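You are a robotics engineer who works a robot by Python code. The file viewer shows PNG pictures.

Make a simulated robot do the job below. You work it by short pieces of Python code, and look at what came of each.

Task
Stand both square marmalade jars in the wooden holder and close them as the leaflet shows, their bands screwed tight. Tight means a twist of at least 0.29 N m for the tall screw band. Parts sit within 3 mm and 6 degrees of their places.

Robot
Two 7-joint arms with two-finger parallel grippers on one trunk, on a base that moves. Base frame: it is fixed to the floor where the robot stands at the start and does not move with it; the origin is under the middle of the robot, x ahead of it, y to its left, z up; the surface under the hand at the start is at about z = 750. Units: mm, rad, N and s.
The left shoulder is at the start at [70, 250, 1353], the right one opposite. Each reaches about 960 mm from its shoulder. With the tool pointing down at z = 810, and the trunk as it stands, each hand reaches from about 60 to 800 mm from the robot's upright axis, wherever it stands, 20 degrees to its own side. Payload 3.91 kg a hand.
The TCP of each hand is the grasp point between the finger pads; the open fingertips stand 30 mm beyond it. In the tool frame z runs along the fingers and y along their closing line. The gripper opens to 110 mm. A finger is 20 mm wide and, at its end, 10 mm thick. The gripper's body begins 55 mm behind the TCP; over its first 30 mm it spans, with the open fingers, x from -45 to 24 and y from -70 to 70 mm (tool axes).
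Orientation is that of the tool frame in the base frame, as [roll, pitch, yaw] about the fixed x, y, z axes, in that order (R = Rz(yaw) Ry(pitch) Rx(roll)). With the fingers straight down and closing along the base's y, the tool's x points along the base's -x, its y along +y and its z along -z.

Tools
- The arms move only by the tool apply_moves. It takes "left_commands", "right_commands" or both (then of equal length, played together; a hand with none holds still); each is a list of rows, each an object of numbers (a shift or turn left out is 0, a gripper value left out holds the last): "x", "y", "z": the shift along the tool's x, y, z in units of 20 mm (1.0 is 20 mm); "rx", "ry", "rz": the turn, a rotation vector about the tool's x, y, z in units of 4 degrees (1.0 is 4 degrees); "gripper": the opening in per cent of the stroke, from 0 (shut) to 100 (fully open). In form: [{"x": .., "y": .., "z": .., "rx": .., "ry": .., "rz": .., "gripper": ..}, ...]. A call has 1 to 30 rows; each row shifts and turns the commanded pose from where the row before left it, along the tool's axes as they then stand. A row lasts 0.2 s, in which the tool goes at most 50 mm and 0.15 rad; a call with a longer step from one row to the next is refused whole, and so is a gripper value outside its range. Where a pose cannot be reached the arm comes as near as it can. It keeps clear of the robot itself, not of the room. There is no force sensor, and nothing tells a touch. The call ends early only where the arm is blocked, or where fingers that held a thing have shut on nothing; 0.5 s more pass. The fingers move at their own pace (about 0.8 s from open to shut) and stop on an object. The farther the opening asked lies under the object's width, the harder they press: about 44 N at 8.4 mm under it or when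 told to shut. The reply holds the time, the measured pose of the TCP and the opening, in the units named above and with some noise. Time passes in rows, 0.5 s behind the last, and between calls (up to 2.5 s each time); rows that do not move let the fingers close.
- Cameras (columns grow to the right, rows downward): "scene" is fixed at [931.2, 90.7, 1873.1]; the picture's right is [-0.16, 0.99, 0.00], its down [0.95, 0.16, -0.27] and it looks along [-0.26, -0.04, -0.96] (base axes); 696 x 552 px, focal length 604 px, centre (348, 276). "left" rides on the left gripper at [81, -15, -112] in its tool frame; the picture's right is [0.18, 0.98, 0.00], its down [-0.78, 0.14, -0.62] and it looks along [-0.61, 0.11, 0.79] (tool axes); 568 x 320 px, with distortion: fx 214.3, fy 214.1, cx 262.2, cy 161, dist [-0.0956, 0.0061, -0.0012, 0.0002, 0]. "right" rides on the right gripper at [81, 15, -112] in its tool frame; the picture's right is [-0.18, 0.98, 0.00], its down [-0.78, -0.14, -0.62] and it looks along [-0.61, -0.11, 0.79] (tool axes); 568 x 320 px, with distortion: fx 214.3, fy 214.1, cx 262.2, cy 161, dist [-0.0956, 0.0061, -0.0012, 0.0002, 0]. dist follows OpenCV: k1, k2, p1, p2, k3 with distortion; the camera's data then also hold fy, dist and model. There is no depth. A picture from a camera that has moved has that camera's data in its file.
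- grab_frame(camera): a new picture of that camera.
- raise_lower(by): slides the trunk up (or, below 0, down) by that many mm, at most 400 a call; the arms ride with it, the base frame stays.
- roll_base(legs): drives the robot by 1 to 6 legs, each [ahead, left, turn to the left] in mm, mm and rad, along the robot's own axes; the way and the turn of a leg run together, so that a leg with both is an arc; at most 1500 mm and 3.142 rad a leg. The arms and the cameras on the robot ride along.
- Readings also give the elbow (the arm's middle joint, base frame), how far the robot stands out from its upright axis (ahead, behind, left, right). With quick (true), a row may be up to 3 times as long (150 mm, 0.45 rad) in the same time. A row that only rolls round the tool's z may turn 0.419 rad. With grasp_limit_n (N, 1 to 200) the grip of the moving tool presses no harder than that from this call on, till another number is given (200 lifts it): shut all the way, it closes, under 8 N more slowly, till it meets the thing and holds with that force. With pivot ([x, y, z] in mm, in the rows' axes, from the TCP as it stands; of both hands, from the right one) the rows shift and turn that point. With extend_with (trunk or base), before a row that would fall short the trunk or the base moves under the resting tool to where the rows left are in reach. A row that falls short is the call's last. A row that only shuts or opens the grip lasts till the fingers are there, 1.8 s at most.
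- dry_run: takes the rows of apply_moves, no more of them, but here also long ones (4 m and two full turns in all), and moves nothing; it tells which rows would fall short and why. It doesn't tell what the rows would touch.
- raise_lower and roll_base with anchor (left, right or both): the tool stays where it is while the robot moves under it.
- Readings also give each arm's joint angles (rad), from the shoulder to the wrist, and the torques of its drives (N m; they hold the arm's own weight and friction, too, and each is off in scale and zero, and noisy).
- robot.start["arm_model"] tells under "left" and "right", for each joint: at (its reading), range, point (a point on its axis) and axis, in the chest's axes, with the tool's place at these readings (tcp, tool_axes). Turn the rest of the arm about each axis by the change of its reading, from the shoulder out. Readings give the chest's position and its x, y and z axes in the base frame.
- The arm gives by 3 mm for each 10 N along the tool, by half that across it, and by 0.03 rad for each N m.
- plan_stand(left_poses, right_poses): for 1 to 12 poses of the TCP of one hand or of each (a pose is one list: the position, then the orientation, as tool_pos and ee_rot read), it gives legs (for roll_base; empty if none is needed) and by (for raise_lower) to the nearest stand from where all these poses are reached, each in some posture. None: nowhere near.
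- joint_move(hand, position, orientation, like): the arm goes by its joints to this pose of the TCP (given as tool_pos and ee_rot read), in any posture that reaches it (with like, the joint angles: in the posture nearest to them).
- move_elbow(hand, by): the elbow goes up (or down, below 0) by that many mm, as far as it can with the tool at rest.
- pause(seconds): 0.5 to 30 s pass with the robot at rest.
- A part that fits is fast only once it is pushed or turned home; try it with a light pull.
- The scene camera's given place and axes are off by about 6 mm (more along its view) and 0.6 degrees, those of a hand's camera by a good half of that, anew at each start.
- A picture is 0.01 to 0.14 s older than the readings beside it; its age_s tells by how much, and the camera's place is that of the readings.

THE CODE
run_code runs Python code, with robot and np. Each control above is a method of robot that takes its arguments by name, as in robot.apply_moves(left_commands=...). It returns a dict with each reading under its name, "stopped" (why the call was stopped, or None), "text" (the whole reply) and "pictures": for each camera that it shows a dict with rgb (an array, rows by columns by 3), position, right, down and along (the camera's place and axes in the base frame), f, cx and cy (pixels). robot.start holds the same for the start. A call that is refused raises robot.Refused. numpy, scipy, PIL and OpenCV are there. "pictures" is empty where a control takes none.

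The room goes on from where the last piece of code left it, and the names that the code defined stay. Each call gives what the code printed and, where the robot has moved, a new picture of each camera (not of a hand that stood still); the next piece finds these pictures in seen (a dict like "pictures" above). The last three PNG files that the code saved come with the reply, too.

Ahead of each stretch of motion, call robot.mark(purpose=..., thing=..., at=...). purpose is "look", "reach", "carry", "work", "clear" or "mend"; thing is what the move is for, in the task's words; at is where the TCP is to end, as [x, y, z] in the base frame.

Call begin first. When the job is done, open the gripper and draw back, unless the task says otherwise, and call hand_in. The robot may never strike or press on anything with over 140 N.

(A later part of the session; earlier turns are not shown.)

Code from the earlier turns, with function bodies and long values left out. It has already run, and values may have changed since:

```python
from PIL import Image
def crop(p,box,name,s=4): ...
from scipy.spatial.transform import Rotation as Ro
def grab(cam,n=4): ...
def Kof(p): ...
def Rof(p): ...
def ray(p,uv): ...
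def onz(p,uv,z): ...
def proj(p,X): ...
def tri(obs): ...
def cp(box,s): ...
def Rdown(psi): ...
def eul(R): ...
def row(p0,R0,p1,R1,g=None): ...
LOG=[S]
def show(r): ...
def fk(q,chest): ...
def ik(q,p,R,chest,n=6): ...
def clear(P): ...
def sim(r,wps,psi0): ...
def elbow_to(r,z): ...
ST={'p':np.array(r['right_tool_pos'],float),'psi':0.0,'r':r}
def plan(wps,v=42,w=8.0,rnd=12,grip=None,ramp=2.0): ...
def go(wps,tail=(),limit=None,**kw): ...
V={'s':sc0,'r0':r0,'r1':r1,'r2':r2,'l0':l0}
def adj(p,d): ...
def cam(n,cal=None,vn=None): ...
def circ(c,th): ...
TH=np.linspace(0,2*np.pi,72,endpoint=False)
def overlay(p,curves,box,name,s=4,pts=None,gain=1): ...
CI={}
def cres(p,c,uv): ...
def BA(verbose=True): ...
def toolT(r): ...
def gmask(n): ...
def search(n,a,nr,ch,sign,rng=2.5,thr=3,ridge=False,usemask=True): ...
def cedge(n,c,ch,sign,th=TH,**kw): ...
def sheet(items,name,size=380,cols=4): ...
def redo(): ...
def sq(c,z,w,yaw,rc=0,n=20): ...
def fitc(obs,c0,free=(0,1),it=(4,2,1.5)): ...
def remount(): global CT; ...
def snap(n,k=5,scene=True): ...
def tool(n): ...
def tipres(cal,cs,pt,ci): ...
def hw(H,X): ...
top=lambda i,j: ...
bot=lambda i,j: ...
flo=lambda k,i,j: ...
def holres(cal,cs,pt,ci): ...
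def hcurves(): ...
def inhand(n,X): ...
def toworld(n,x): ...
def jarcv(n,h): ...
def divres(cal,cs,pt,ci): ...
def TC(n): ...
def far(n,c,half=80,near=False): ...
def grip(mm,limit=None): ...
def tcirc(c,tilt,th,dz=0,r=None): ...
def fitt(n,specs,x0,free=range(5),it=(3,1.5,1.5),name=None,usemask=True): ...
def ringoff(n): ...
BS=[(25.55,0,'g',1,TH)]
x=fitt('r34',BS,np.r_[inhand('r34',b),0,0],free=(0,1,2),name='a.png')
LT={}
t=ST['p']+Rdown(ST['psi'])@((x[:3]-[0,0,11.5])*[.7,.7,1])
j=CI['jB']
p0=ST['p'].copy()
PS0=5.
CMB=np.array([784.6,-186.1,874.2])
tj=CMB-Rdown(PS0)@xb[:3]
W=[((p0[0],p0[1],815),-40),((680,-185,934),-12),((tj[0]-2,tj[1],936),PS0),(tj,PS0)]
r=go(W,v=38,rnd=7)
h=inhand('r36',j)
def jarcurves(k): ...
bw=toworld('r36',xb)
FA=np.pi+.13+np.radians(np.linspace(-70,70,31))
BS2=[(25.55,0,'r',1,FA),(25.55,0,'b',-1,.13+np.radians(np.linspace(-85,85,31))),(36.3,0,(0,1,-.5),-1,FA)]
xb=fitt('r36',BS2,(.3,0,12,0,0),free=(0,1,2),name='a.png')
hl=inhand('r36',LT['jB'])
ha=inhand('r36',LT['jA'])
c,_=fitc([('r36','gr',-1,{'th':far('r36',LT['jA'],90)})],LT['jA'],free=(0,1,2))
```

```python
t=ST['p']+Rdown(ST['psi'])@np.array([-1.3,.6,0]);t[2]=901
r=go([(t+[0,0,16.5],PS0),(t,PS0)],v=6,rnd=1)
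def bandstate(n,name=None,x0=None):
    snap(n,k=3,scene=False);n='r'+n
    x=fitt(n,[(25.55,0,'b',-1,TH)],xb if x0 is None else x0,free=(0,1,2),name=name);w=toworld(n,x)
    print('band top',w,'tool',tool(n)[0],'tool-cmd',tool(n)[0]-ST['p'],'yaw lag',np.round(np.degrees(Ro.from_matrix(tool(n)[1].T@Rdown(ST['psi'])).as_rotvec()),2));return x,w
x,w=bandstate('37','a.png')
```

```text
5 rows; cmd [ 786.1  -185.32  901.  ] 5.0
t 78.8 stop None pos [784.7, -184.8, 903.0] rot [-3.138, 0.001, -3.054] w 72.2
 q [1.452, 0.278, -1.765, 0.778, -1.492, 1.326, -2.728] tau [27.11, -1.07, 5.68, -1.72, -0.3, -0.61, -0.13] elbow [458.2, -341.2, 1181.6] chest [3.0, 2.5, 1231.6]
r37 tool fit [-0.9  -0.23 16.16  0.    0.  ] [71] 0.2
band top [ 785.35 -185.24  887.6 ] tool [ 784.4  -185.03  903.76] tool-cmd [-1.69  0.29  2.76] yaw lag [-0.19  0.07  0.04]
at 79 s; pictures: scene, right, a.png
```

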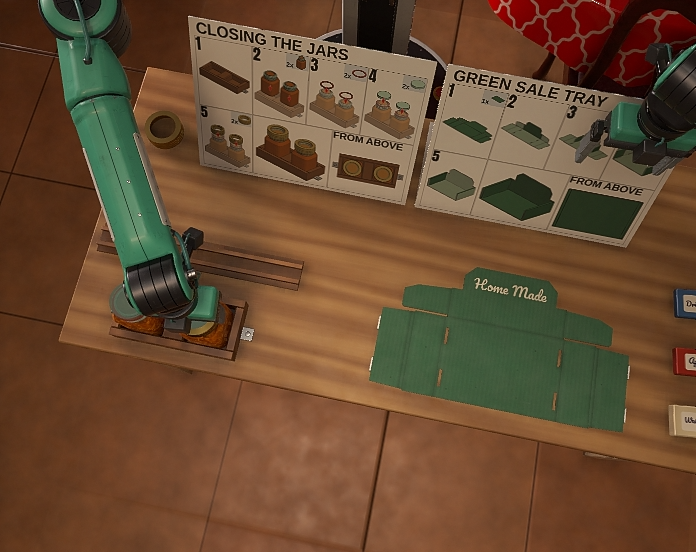

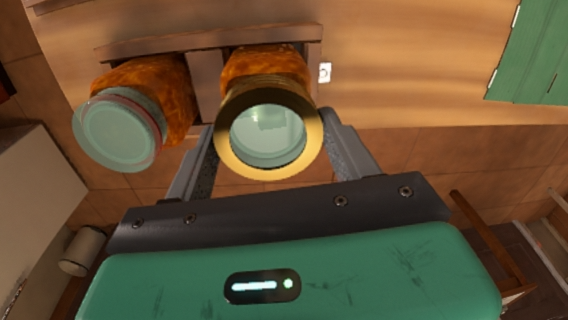

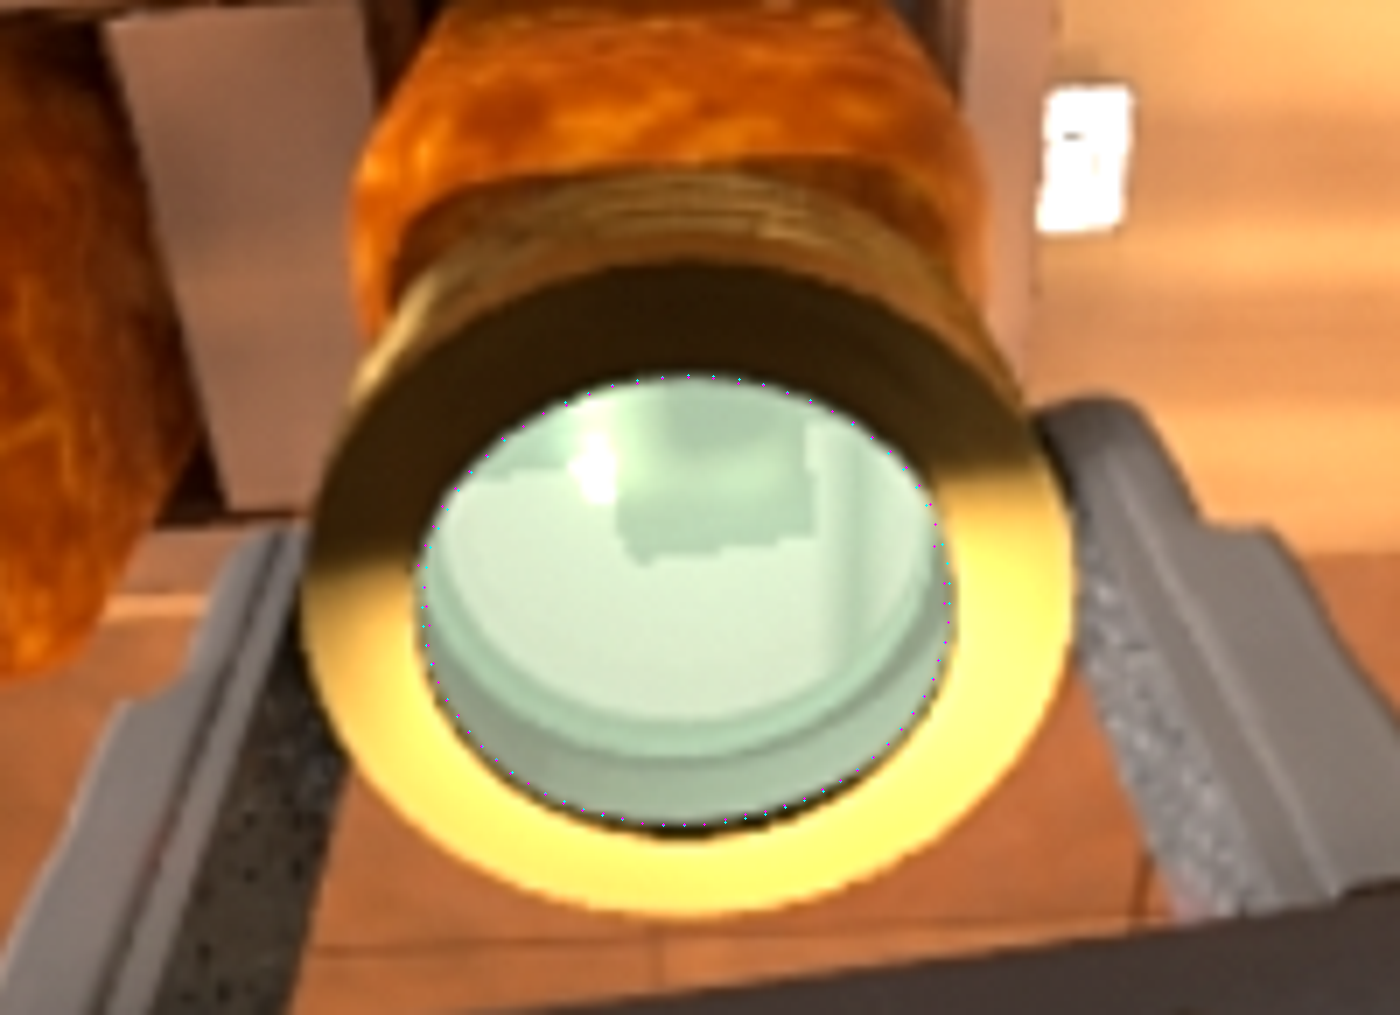

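```python
x=fitt('r37',BS2,xb,free=(0,1,2));fitt('r37',BS2,xb)
def bandstate(n,name=None):
    snap(n,k=3,scene=False);n='r'+n
    x=fitt(n,BS2,xb,free=(0,1,2),name=name);w=toworld(n,x)
    print('band top',w,'tool',tool(n)[0],'tool-cmd',tool(n)[0]-ST['p'],'lag',np.round(np.degrees(Ro.from_matrix(tool(n)[1].T@Rdown(ST['psi'])).as_rotvec()),2));return x,w
F40=np.pi+.13+np.radians(np.linspace(-45,45,21));N30=.13+np.radians(np.linspace(-30,30,15))
for hh in(23,24,25):
    print(hh);fitt('r36',[(34.5,hh,'r',-1,F40)],xb,free=(0,));fitt('r36',[(36.5,hh,'b',1,N30)],xb,free=(0,))
fitt('r37',[(25.55,2.4,'b',-1,F40)],x,free=(2,))
for n,dz in(('r36',0),('r37',-15.2)):
    fitt(n,[(24.5,0,'g',-1,np.pi+.13+np.radians(np.linspace(-70,70,31)))],(-1,1,45+dz,0,0),free=(0,1))
    c,_=fitc([(n,'gr',-1,{'th':far(n,LT['jA'],90)})],LT['jA'],free=(0,1,2));print(inhand(n,c))
V['s37']=grab('scene',6);crop(V['s37'],(160,290,250,360),'a.png',12)
j=CI['jB']
overlay(cam('r24'),[circ(np.r_[j[:2],j[2]-d,rr],np.linspace(0,6.28,150)) for d,rr in((0,24.5),(7.5,33),(11.5,33.7),(17.5,33.7),(23.5,33))],(460,70,568,230),'b.png',7,gain=1.3)
```

```text
r37 tool fit [ 0.94  0.04 11.51  0.    0.  ] [31, 25, 27] 0.1
r37 tool fit [ 1.04  0.05 11.32 -0.1   0.16] [31, 25, 27] 0.1
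23
r36 tool fit [ 2.32  0.05 11.67  0.    0.  ] [21] 0.2
r36 tool fit [ 0.34  0.05 11.67  0.    0.  ] [14] 0.3
24
r36 tool fit [ 1.51  0.05 11.67  0.    0.  ] [21] 0.1
r36 tool fit [ 0.07  0.05 11.67  0.    0.  ] [14] 0.3
25
r36 tool fit [ 0.69  0.05 11.67  0.    0.  ] [21] 0.12
r36 tool fit [-0.22  0.05 11.67  0.    0.  ] [14] 0.25
r37 tool fit [ 0.94  0.04 11.75  0.    0.  ] [21] 0.11
r36 tool fit [-4.15  1.22 45.    0.    0.  ] [23] 0.28
fit [ 781.77 -304.65  878.21   32.8 ] n [33] med res 0.1
[  11.63 -117.7    40.76]
r37 tool fit [-3.06 -0.33 29.8   0.    0.  ] [24] 0.32
fit [ 780.89 -304.23  878.22   32.8 ] n [33] med res 0.09
[  13.99 -118.34   25.92]
at 79 s; pictures: a.png, b.png
```

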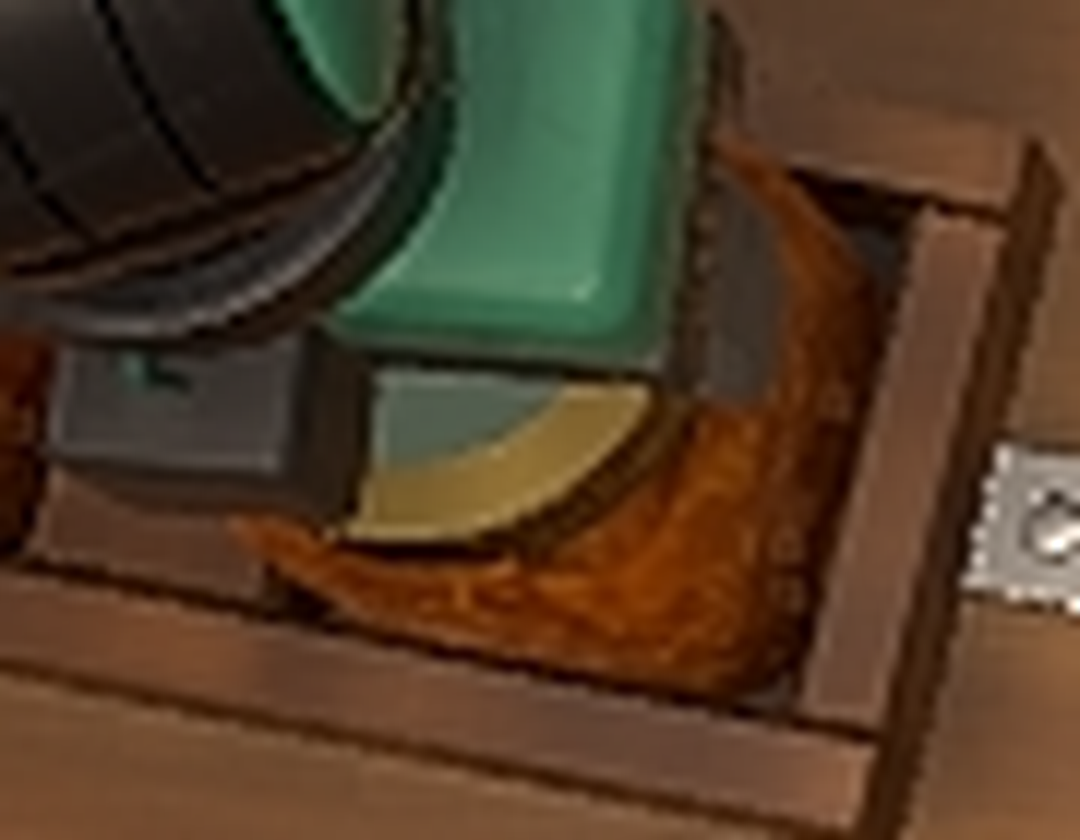

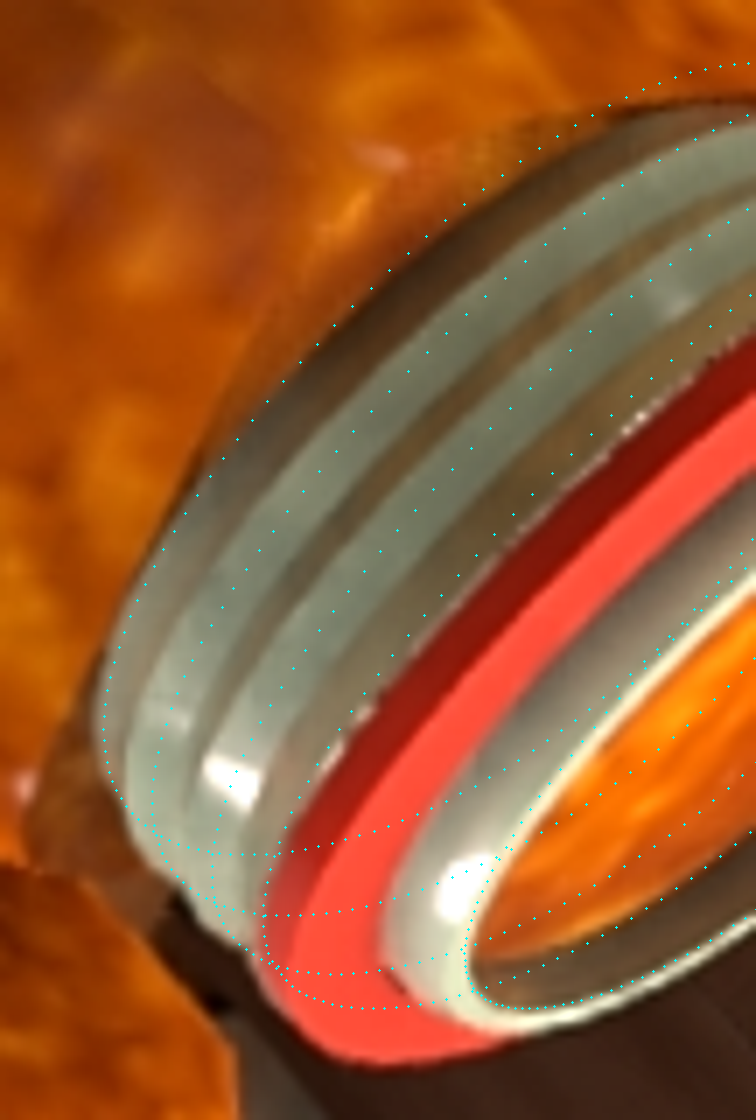

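```python
def screw(deg,dz,axis=None,off=(0.4,0,0),w=8.4,**kw):
    global AX
    if axis is not None: AX=np.array(axis,float)
    n=int(np.ceil(abs(deg)/w));p,a=ST['p'].copy(),ST['psi'];z0,a0=p[2],a;rows=[]
    for i in range(1,n+1):
        a1=a0-deg*i/n;p1=np.r_[AX[:2],z0-dz*i/n]-Rdown(a1)@np.array(off,float)
        rows.append(row(p,Rdown(a),p1,Rdown(a1)));p,a=p1,a1
    r=robot.apply_moves(right_commands=rows,**kw);ST.update(p=p,psi=a,r=r);LOG.append(r);print(n,'rows; cmd',p,round(a,1));show(r)
    if r['stopped'] or 'short' in r['text']: print(r['text'])
    return r
robot.mark(purpose='work',thing='first screw band',at=[784.5,-185.5,893])
r=screw(117,1.0,axis=(785.0,-185.6))
x,w=bandstate('38','a.png')
```

```text
14 rows; cmd [ 784.85 -185.97  900.  ] -112.0
t 82.0 stop None pos [784.1, -186.1, 901.6] rot [3.139, -0.001, 1.188] w 72.2
 q [1.466, 0.283, -1.806, 0.789, -1.456, 1.306, -0.684] tau [25.82, 0.0, 4.54, -1.68, -0.2, -0.11, 0.02] elbow [457.4, -340.2, 1188.0] chest [3.8, 2.8, 1233.3]
r38 tool fit [ 1.03  0.04 10.93  0.    0.  ] [31, 31, 25] 0.11
band top [ 783.57 -185.15  891.3 ] tool [ 783.12 -186.09  902.23] tool-cmd [-1.73 -0.12  2.23] lag [ 0.16 -0.04  0.03]
at 82 s; pictures: scene, right, a.png
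```

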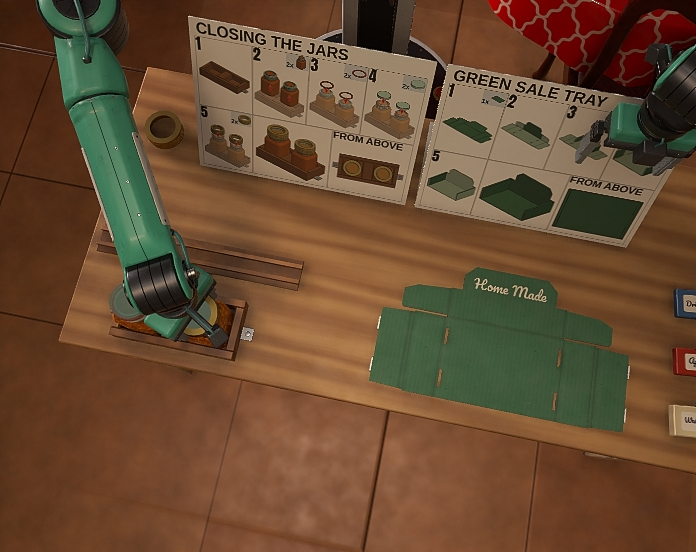

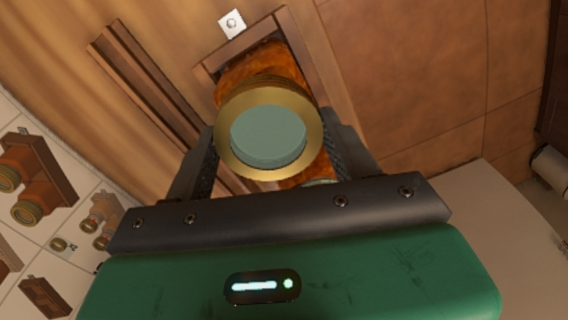

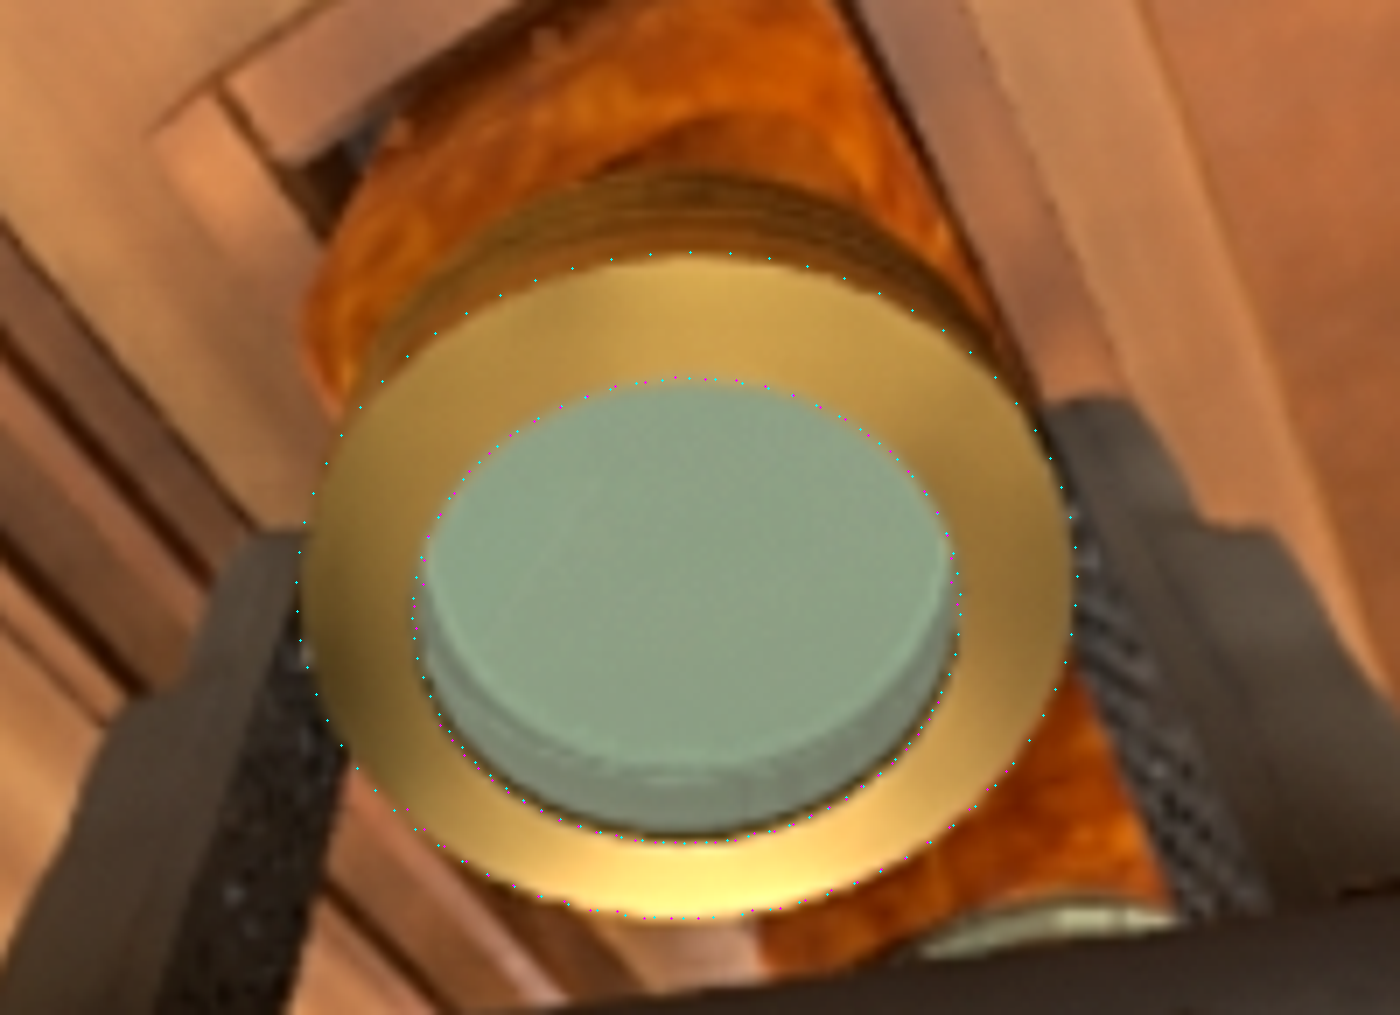

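```python
r=screw(200,2.0,axis=(784.7,-185.6),off=(.7,0,0))
x,w=bandstate('39','a.png')
```

```text
24 rows; cmd [ 785.17 -185.08  898.  ] -312.0
t 87.1 stop None pos [786.3, -185.0, 898.0] rot [3.14, -0.003, -2.3] w 72.2
 q [1.487, 0.264, -1.887, 0.77, -1.379, 1.279, 2.791] tau [28.29, 0.37, 4.77, -2.77, -0.28, 0.12, 0.03] elbow [462.2, -336.4, 1194.4] chest [4.2, 2.9, 1233.3]
r39 tool fit [ 1.28  0.22 10.5   0.    0.  ] [31, 25, 22] 0.11
band top [ 783.59 -185.36  888.48] tool [ 784.65 -184.53  898.98] tool-cmd [-0.52  0.55  0.98] lag [ 0.14 -0.2   0.21]
at 87 s; pictures: scene, right, a.png
```

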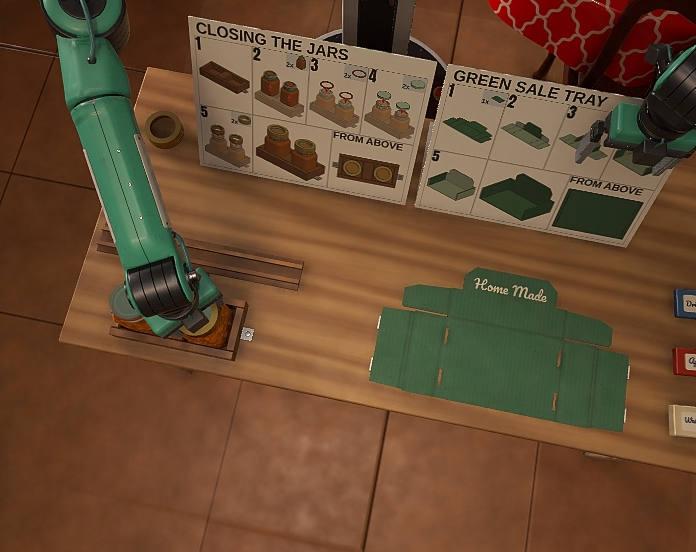

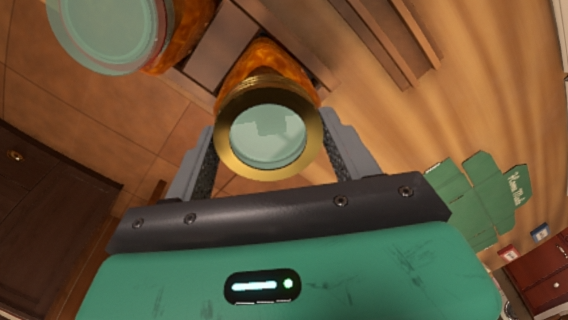

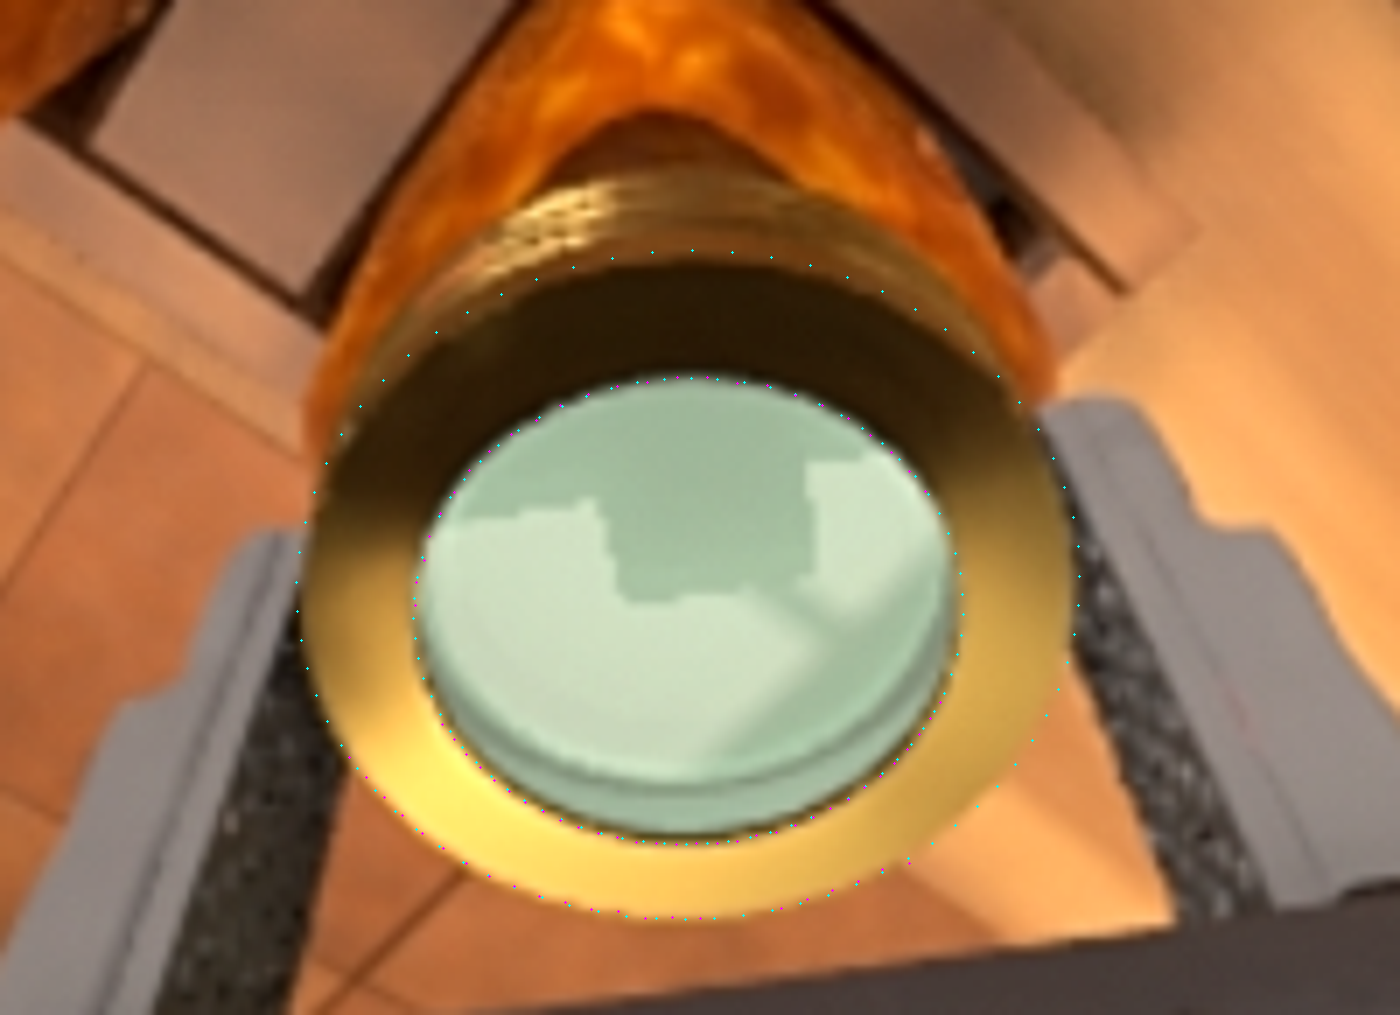

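```python
def regrip(psi1,axis,z=None,open_mm=83,limit=None):
    p,a=ST['p'].copy(),ST['psi'];rows=[{'gripper':open_mm/1.1}]
    D=psi1-a-8;n=int(np.ceil(D/23.5));rows+=[{'rz':float(-D/n/4)}]*n
    p1=np.r_[axis,p[2] if z is None else z];rows+=[row(p,Rdown(psi1-8),p1,Rdown(psi1)),{'x':0.0},{'gripper':0}]
    r=robot.apply_moves(right_commands=rows,**({} if limit is None else {'grasp_limit_n':limit}));ST.update(p=p1,psi=psi1,r=r);LOG.append(r);show(r)
    if r['stopped'] or 'short' in r['text']: print(r['text'])
    return r
r=regrip(9.,(784.7,-185.5))
xb=np.array([0,0,9,0,0.]);x,w=bandstate('40','b.png');xb=x
assert not r['stopped'] and 70<r['right_gripper_width']<74 and abs(x[:2]).max()<2
r=screw(160,2.2,axis=(784.7,-185.5),off=(x[0]*.6,0,0))
assert not r['stopped'] and abs(r['right_joint torques'][6])<.25
r=screw(160,2.1,off=(x[0]*.6,0,0))
x,w=bandstate('41','a.png')
```

```text
t 92.0 stop None pos [783.1, -186.3, 896.1] rot [3.141, -0.001, -2.987] w 72.0
 q [1.442, 0.284, -1.763, 0.787, -1.497, 1.319, -2.793] tau [32.17, 0.4, 6.37, -1.69, -0.4, -0.13, -0.06] elbow [453.8, -339.0, 1178.4] chest [5.5, 2.8, 1232.6]
r40 tool fit [-0.92  0.09  8.08  0.    0.  ] [31, 26, 16] 0.1
band top [ 784.13 -185.28  888.01] tool [ 783.24 -185.52  896.09] tool-cmd [-1.46 -0.02 -1.91] lag [ 0.05 -0.03 -0.07]
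20 rows; cmd [ 785.18 -185.23  895.8 ] -151.0
t 96.4 stop None pos [784.6, -184.5, 893.5] rot [3.139, -0.003, 0.504] w 71.9
 q [1.457, 0.276, -1.819, 0.782, -1.452, 1.292, -0.002] tau [31.27, 0.08, 5.91, -1.99, -0.17, 0.41, -0.05] elbow [457.0, -342.6, 1184.4] chest [4.7, 1.6, 1233.7]
20 rows; cmd [ 784.34 -185.91  893.7 ] -311.0
t 101.0 stop None pos [782.3, -186.3, 892.9] rot [3.136, -0.003, -2.283] w 70.9
 q [1.482, 0.265, -1.897, 0.771, -1.372, 1.269, 2.773] tau [31.44, -0.46, 7.09, -3.22, -0.33, -1.01, 0.13] elbow [459.2, -337.4, 1191.8] chest [4.5, 0.5, 1233.1]
r41 tool fit [3.83 0.84 1.7  0.   0.  ] [25, 6, 5] 0.24
band top [ 779.7  -188.39  890.78] tool [ 782.85 -186.04  892.47] tool-cmd [-1.49 -0.13 -1.23] lag [ 0.27 -0.17  0.19]
at 101 s; pictures: scene, right, b.png, a.png
```

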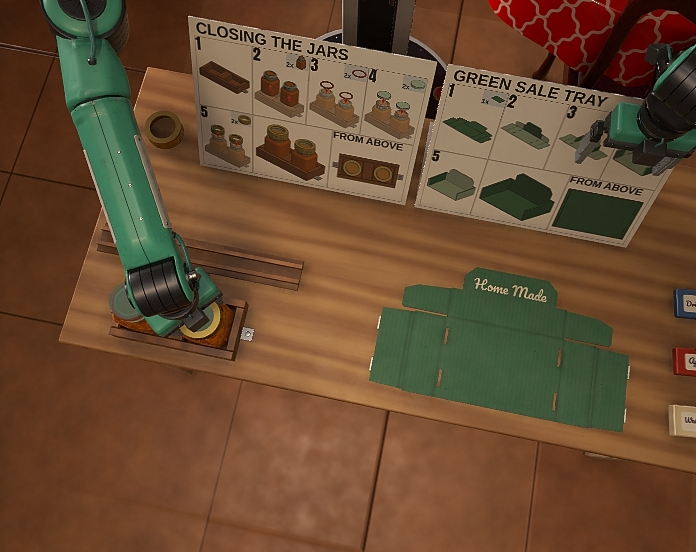

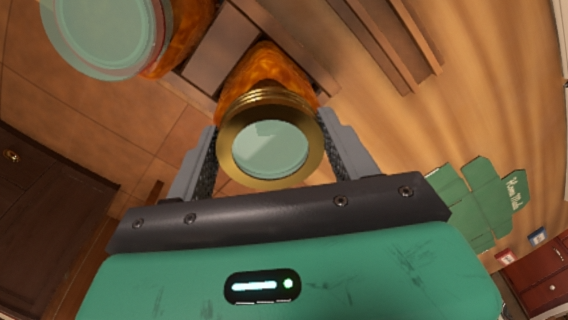

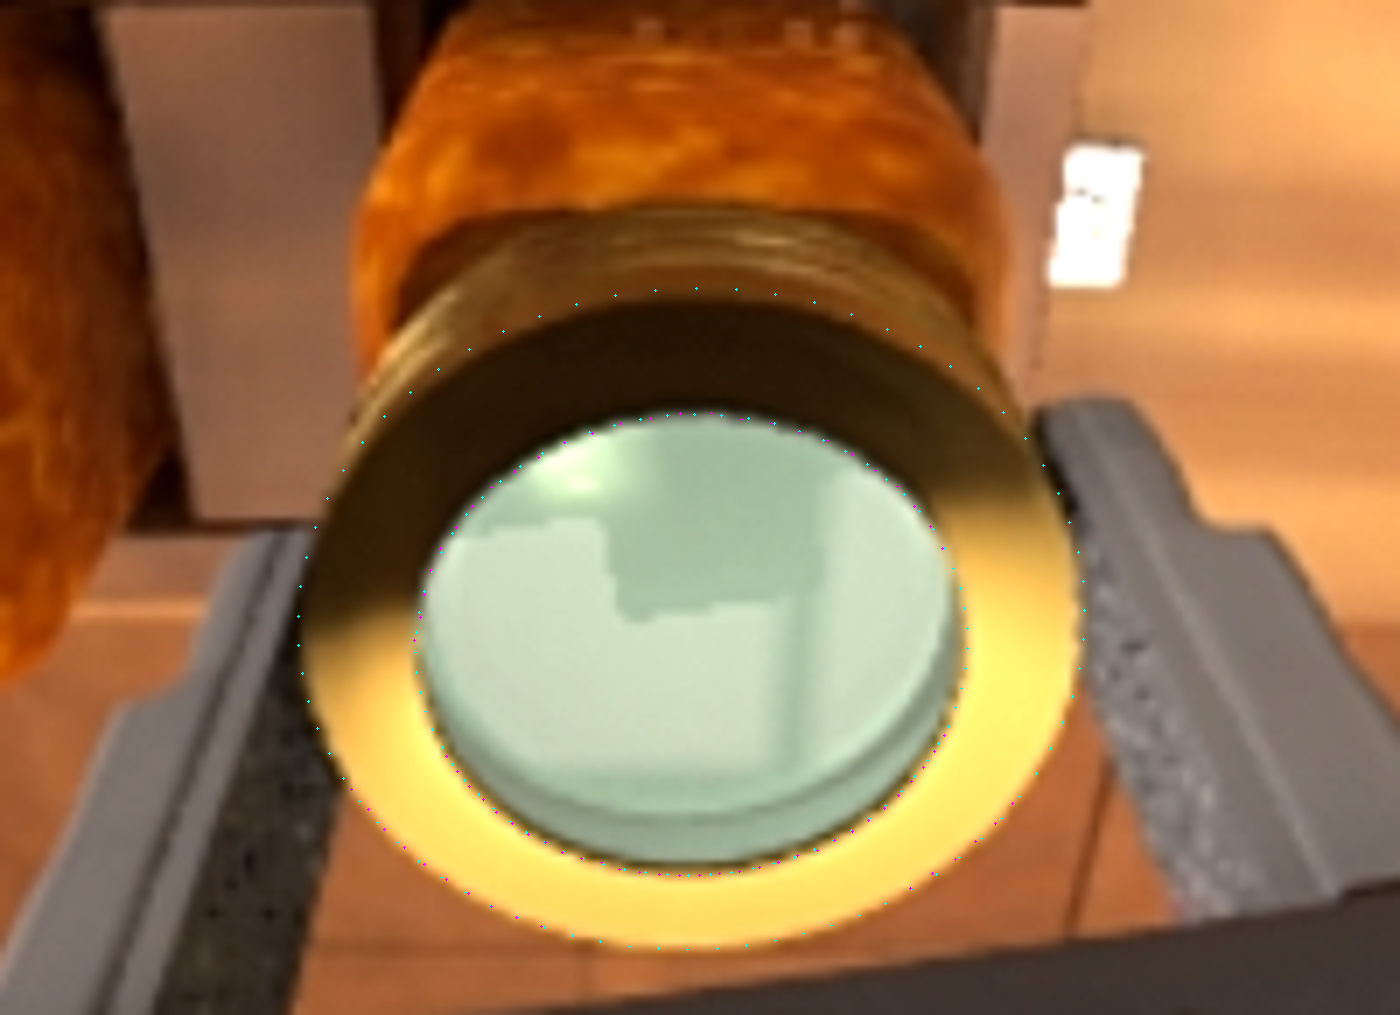

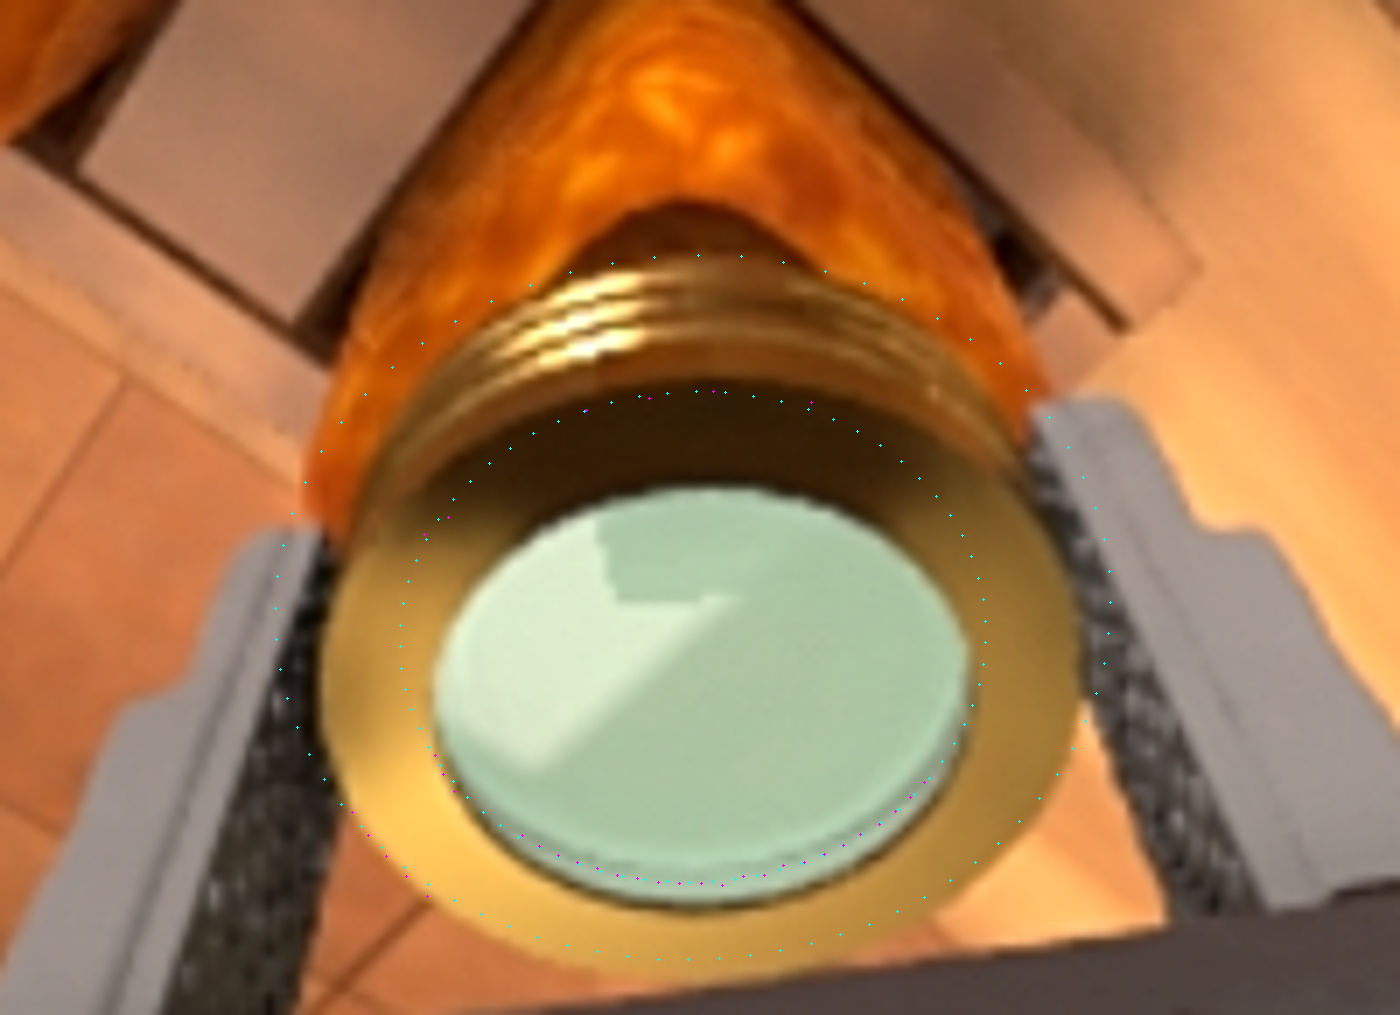

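```python
x=fitt('r41',BS2,(-7,1,8,0,-3),it=(5,3,1.5,1.5),name='a.png');print(toworld('r41',x))
V['s41']=grab('scene',6)
ims=[overlay(cam(n),hcurves()[:1],(160,285,260,370),None,8,gain=1.3) for n in('s37','s41')];Image.fromarray(np.hstack(ims)).save('b.png')
ims=[overlay(cam(n),hcurves()+[sq(CI['jB'],833,75,-1.7,13)],(170,0,370,195),None,4,gain=1.3) for n in('r39','r41')];Image.fromarray(np.hstack(ims)).save('c.png')
```

```text
r41 tool fit [-6.97  0.2   7.26 -0.52  1.94] [30, 31, 7] 0.12
[ 787.22 -180.63  885.18]
at 101 s; pictures: a.png, b.png, c.png
```

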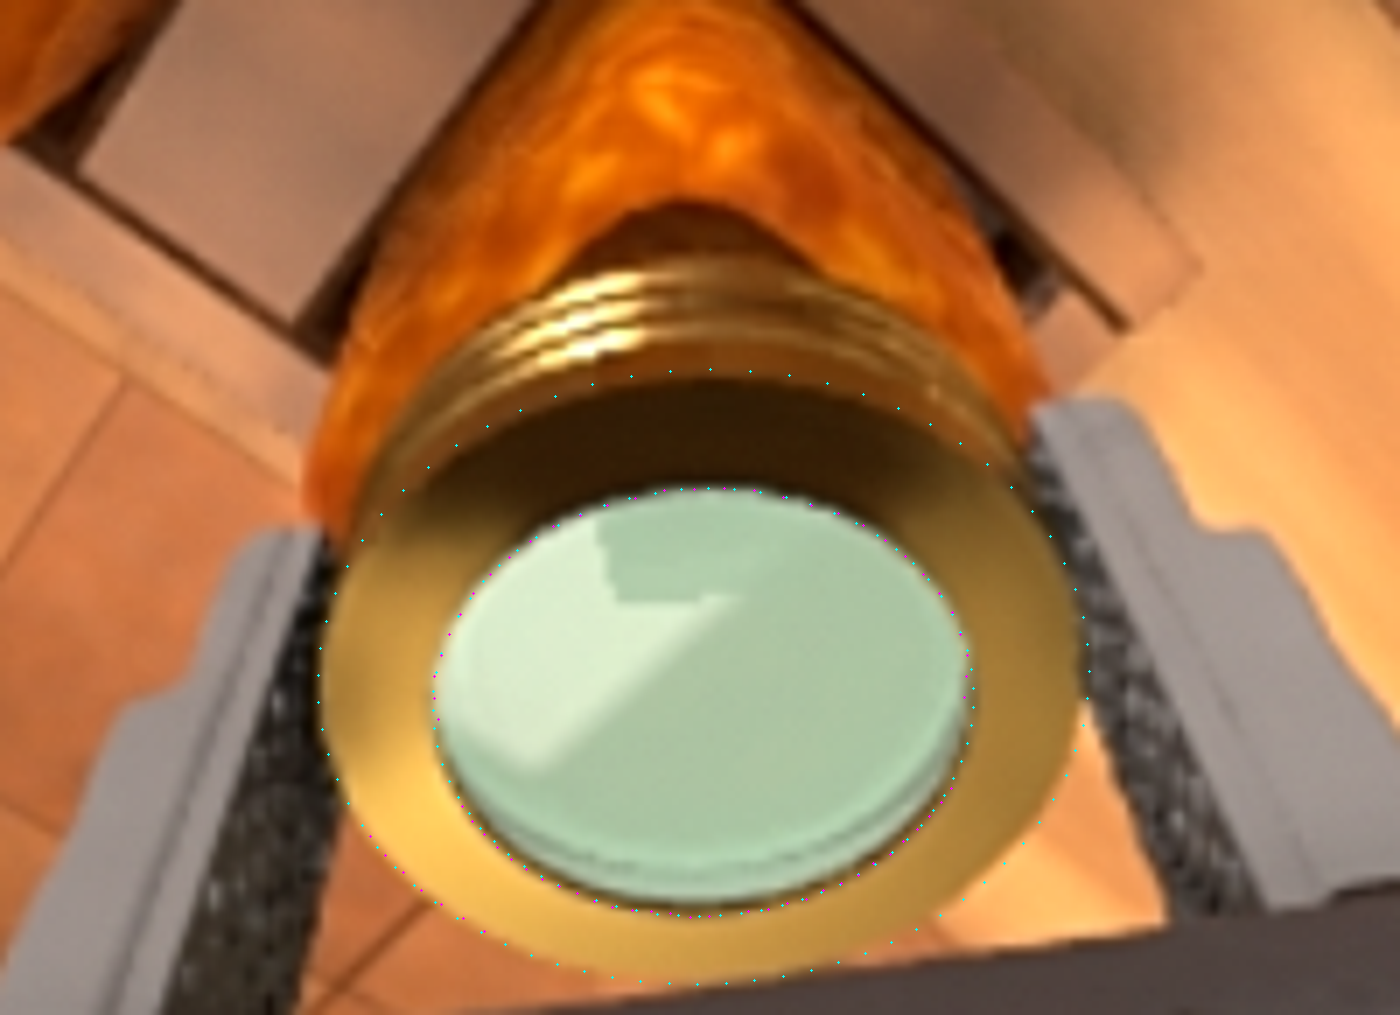

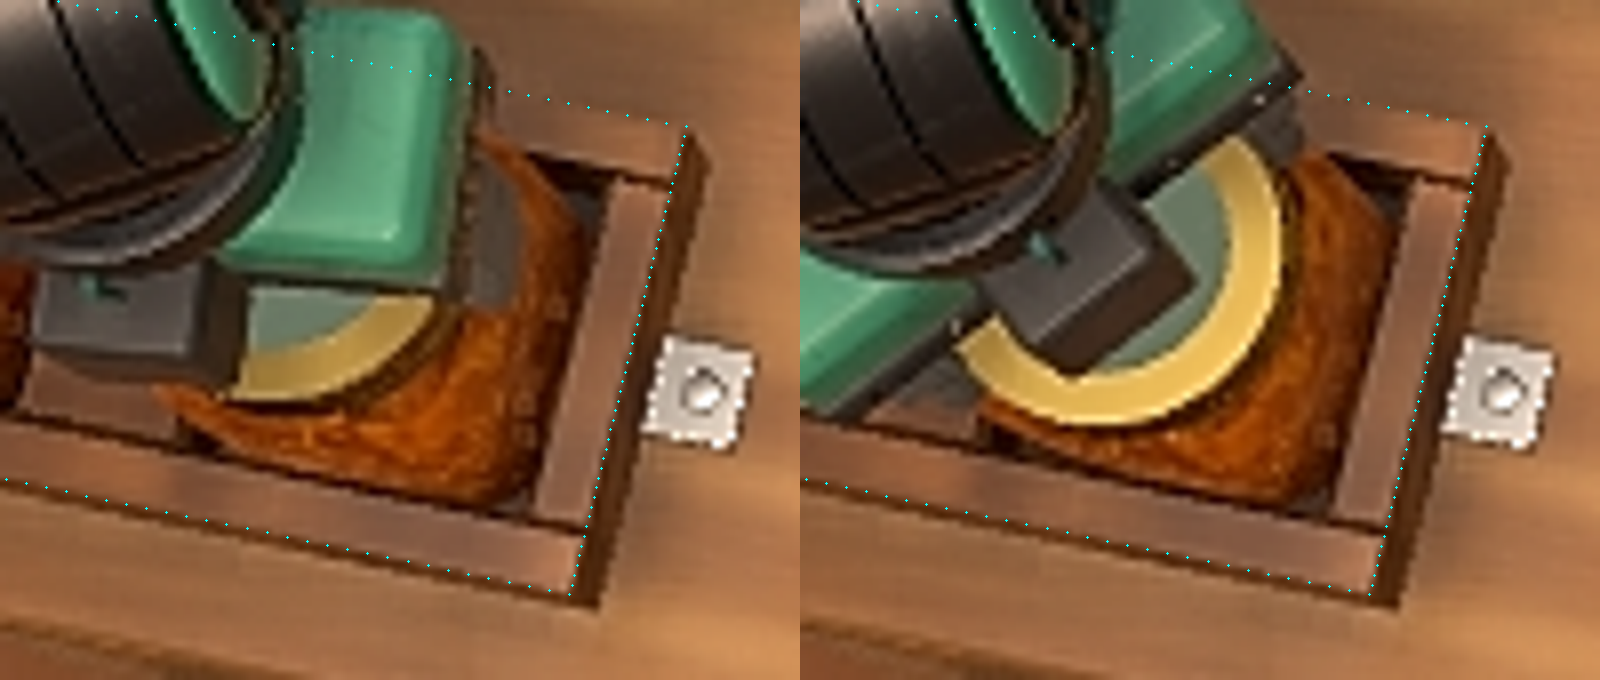

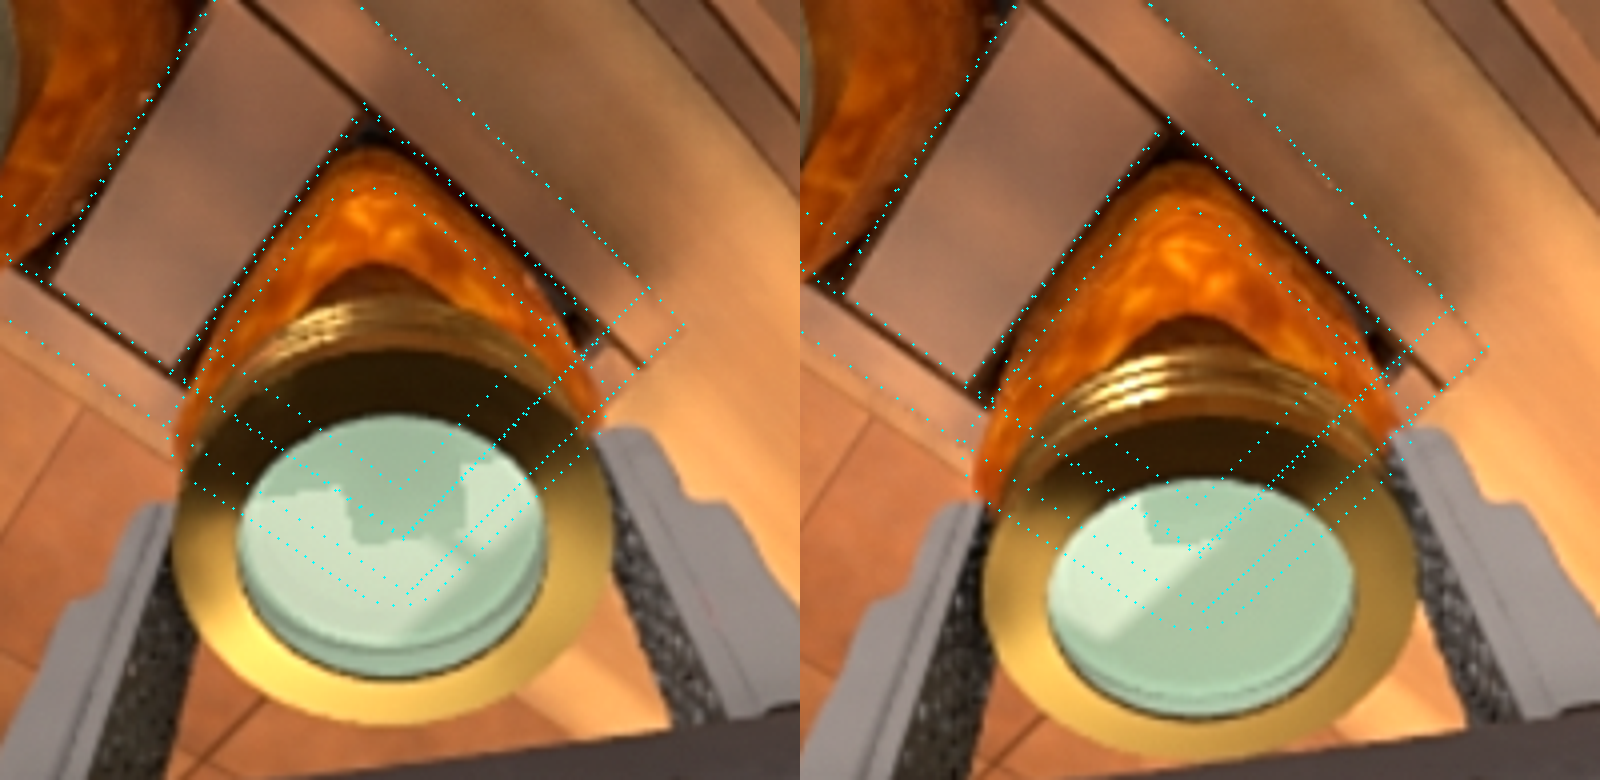

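```python
r=grip(84)
xb=np.array([-1,0,8,0,0.]);snap('42');x=fitt('r42',BS2,xb,it=(6,3,1.5,1.5),name='a.png');print(toworld('r42',x),tool('r42')[0])
ims=[overlay(cam(n),[],(160,285,260,370),None,8,gain=1.3) for n in('s37','s42')];Image.fromarray(np.hstack(ims)).save('b.png')
```

```text
t 101.8 stop None pos [783.6, -186.5, 890.8] rot [3.14, 0.002, -2.286] w 84.0
 q [1.484, 0.271, -1.899, 0.782, -1.377, 1.258, 2.78] tau [32.23, 0.05, 6.58, -1.8, -0.11, -0.15, -0.05] elbow [459.5, -338.2, 1194.7] chest [5.0, 0.6, 1233.1]
r42 tool fit [-0.73  1.97  7.71 -0.48 -0.03] [31, 30, 11] 0.11
[ 782.35 -184.61  884.05] [ 783.35 -186.46  891.76]
at 102 s; pictures: scene, right, a.png, b.png
```

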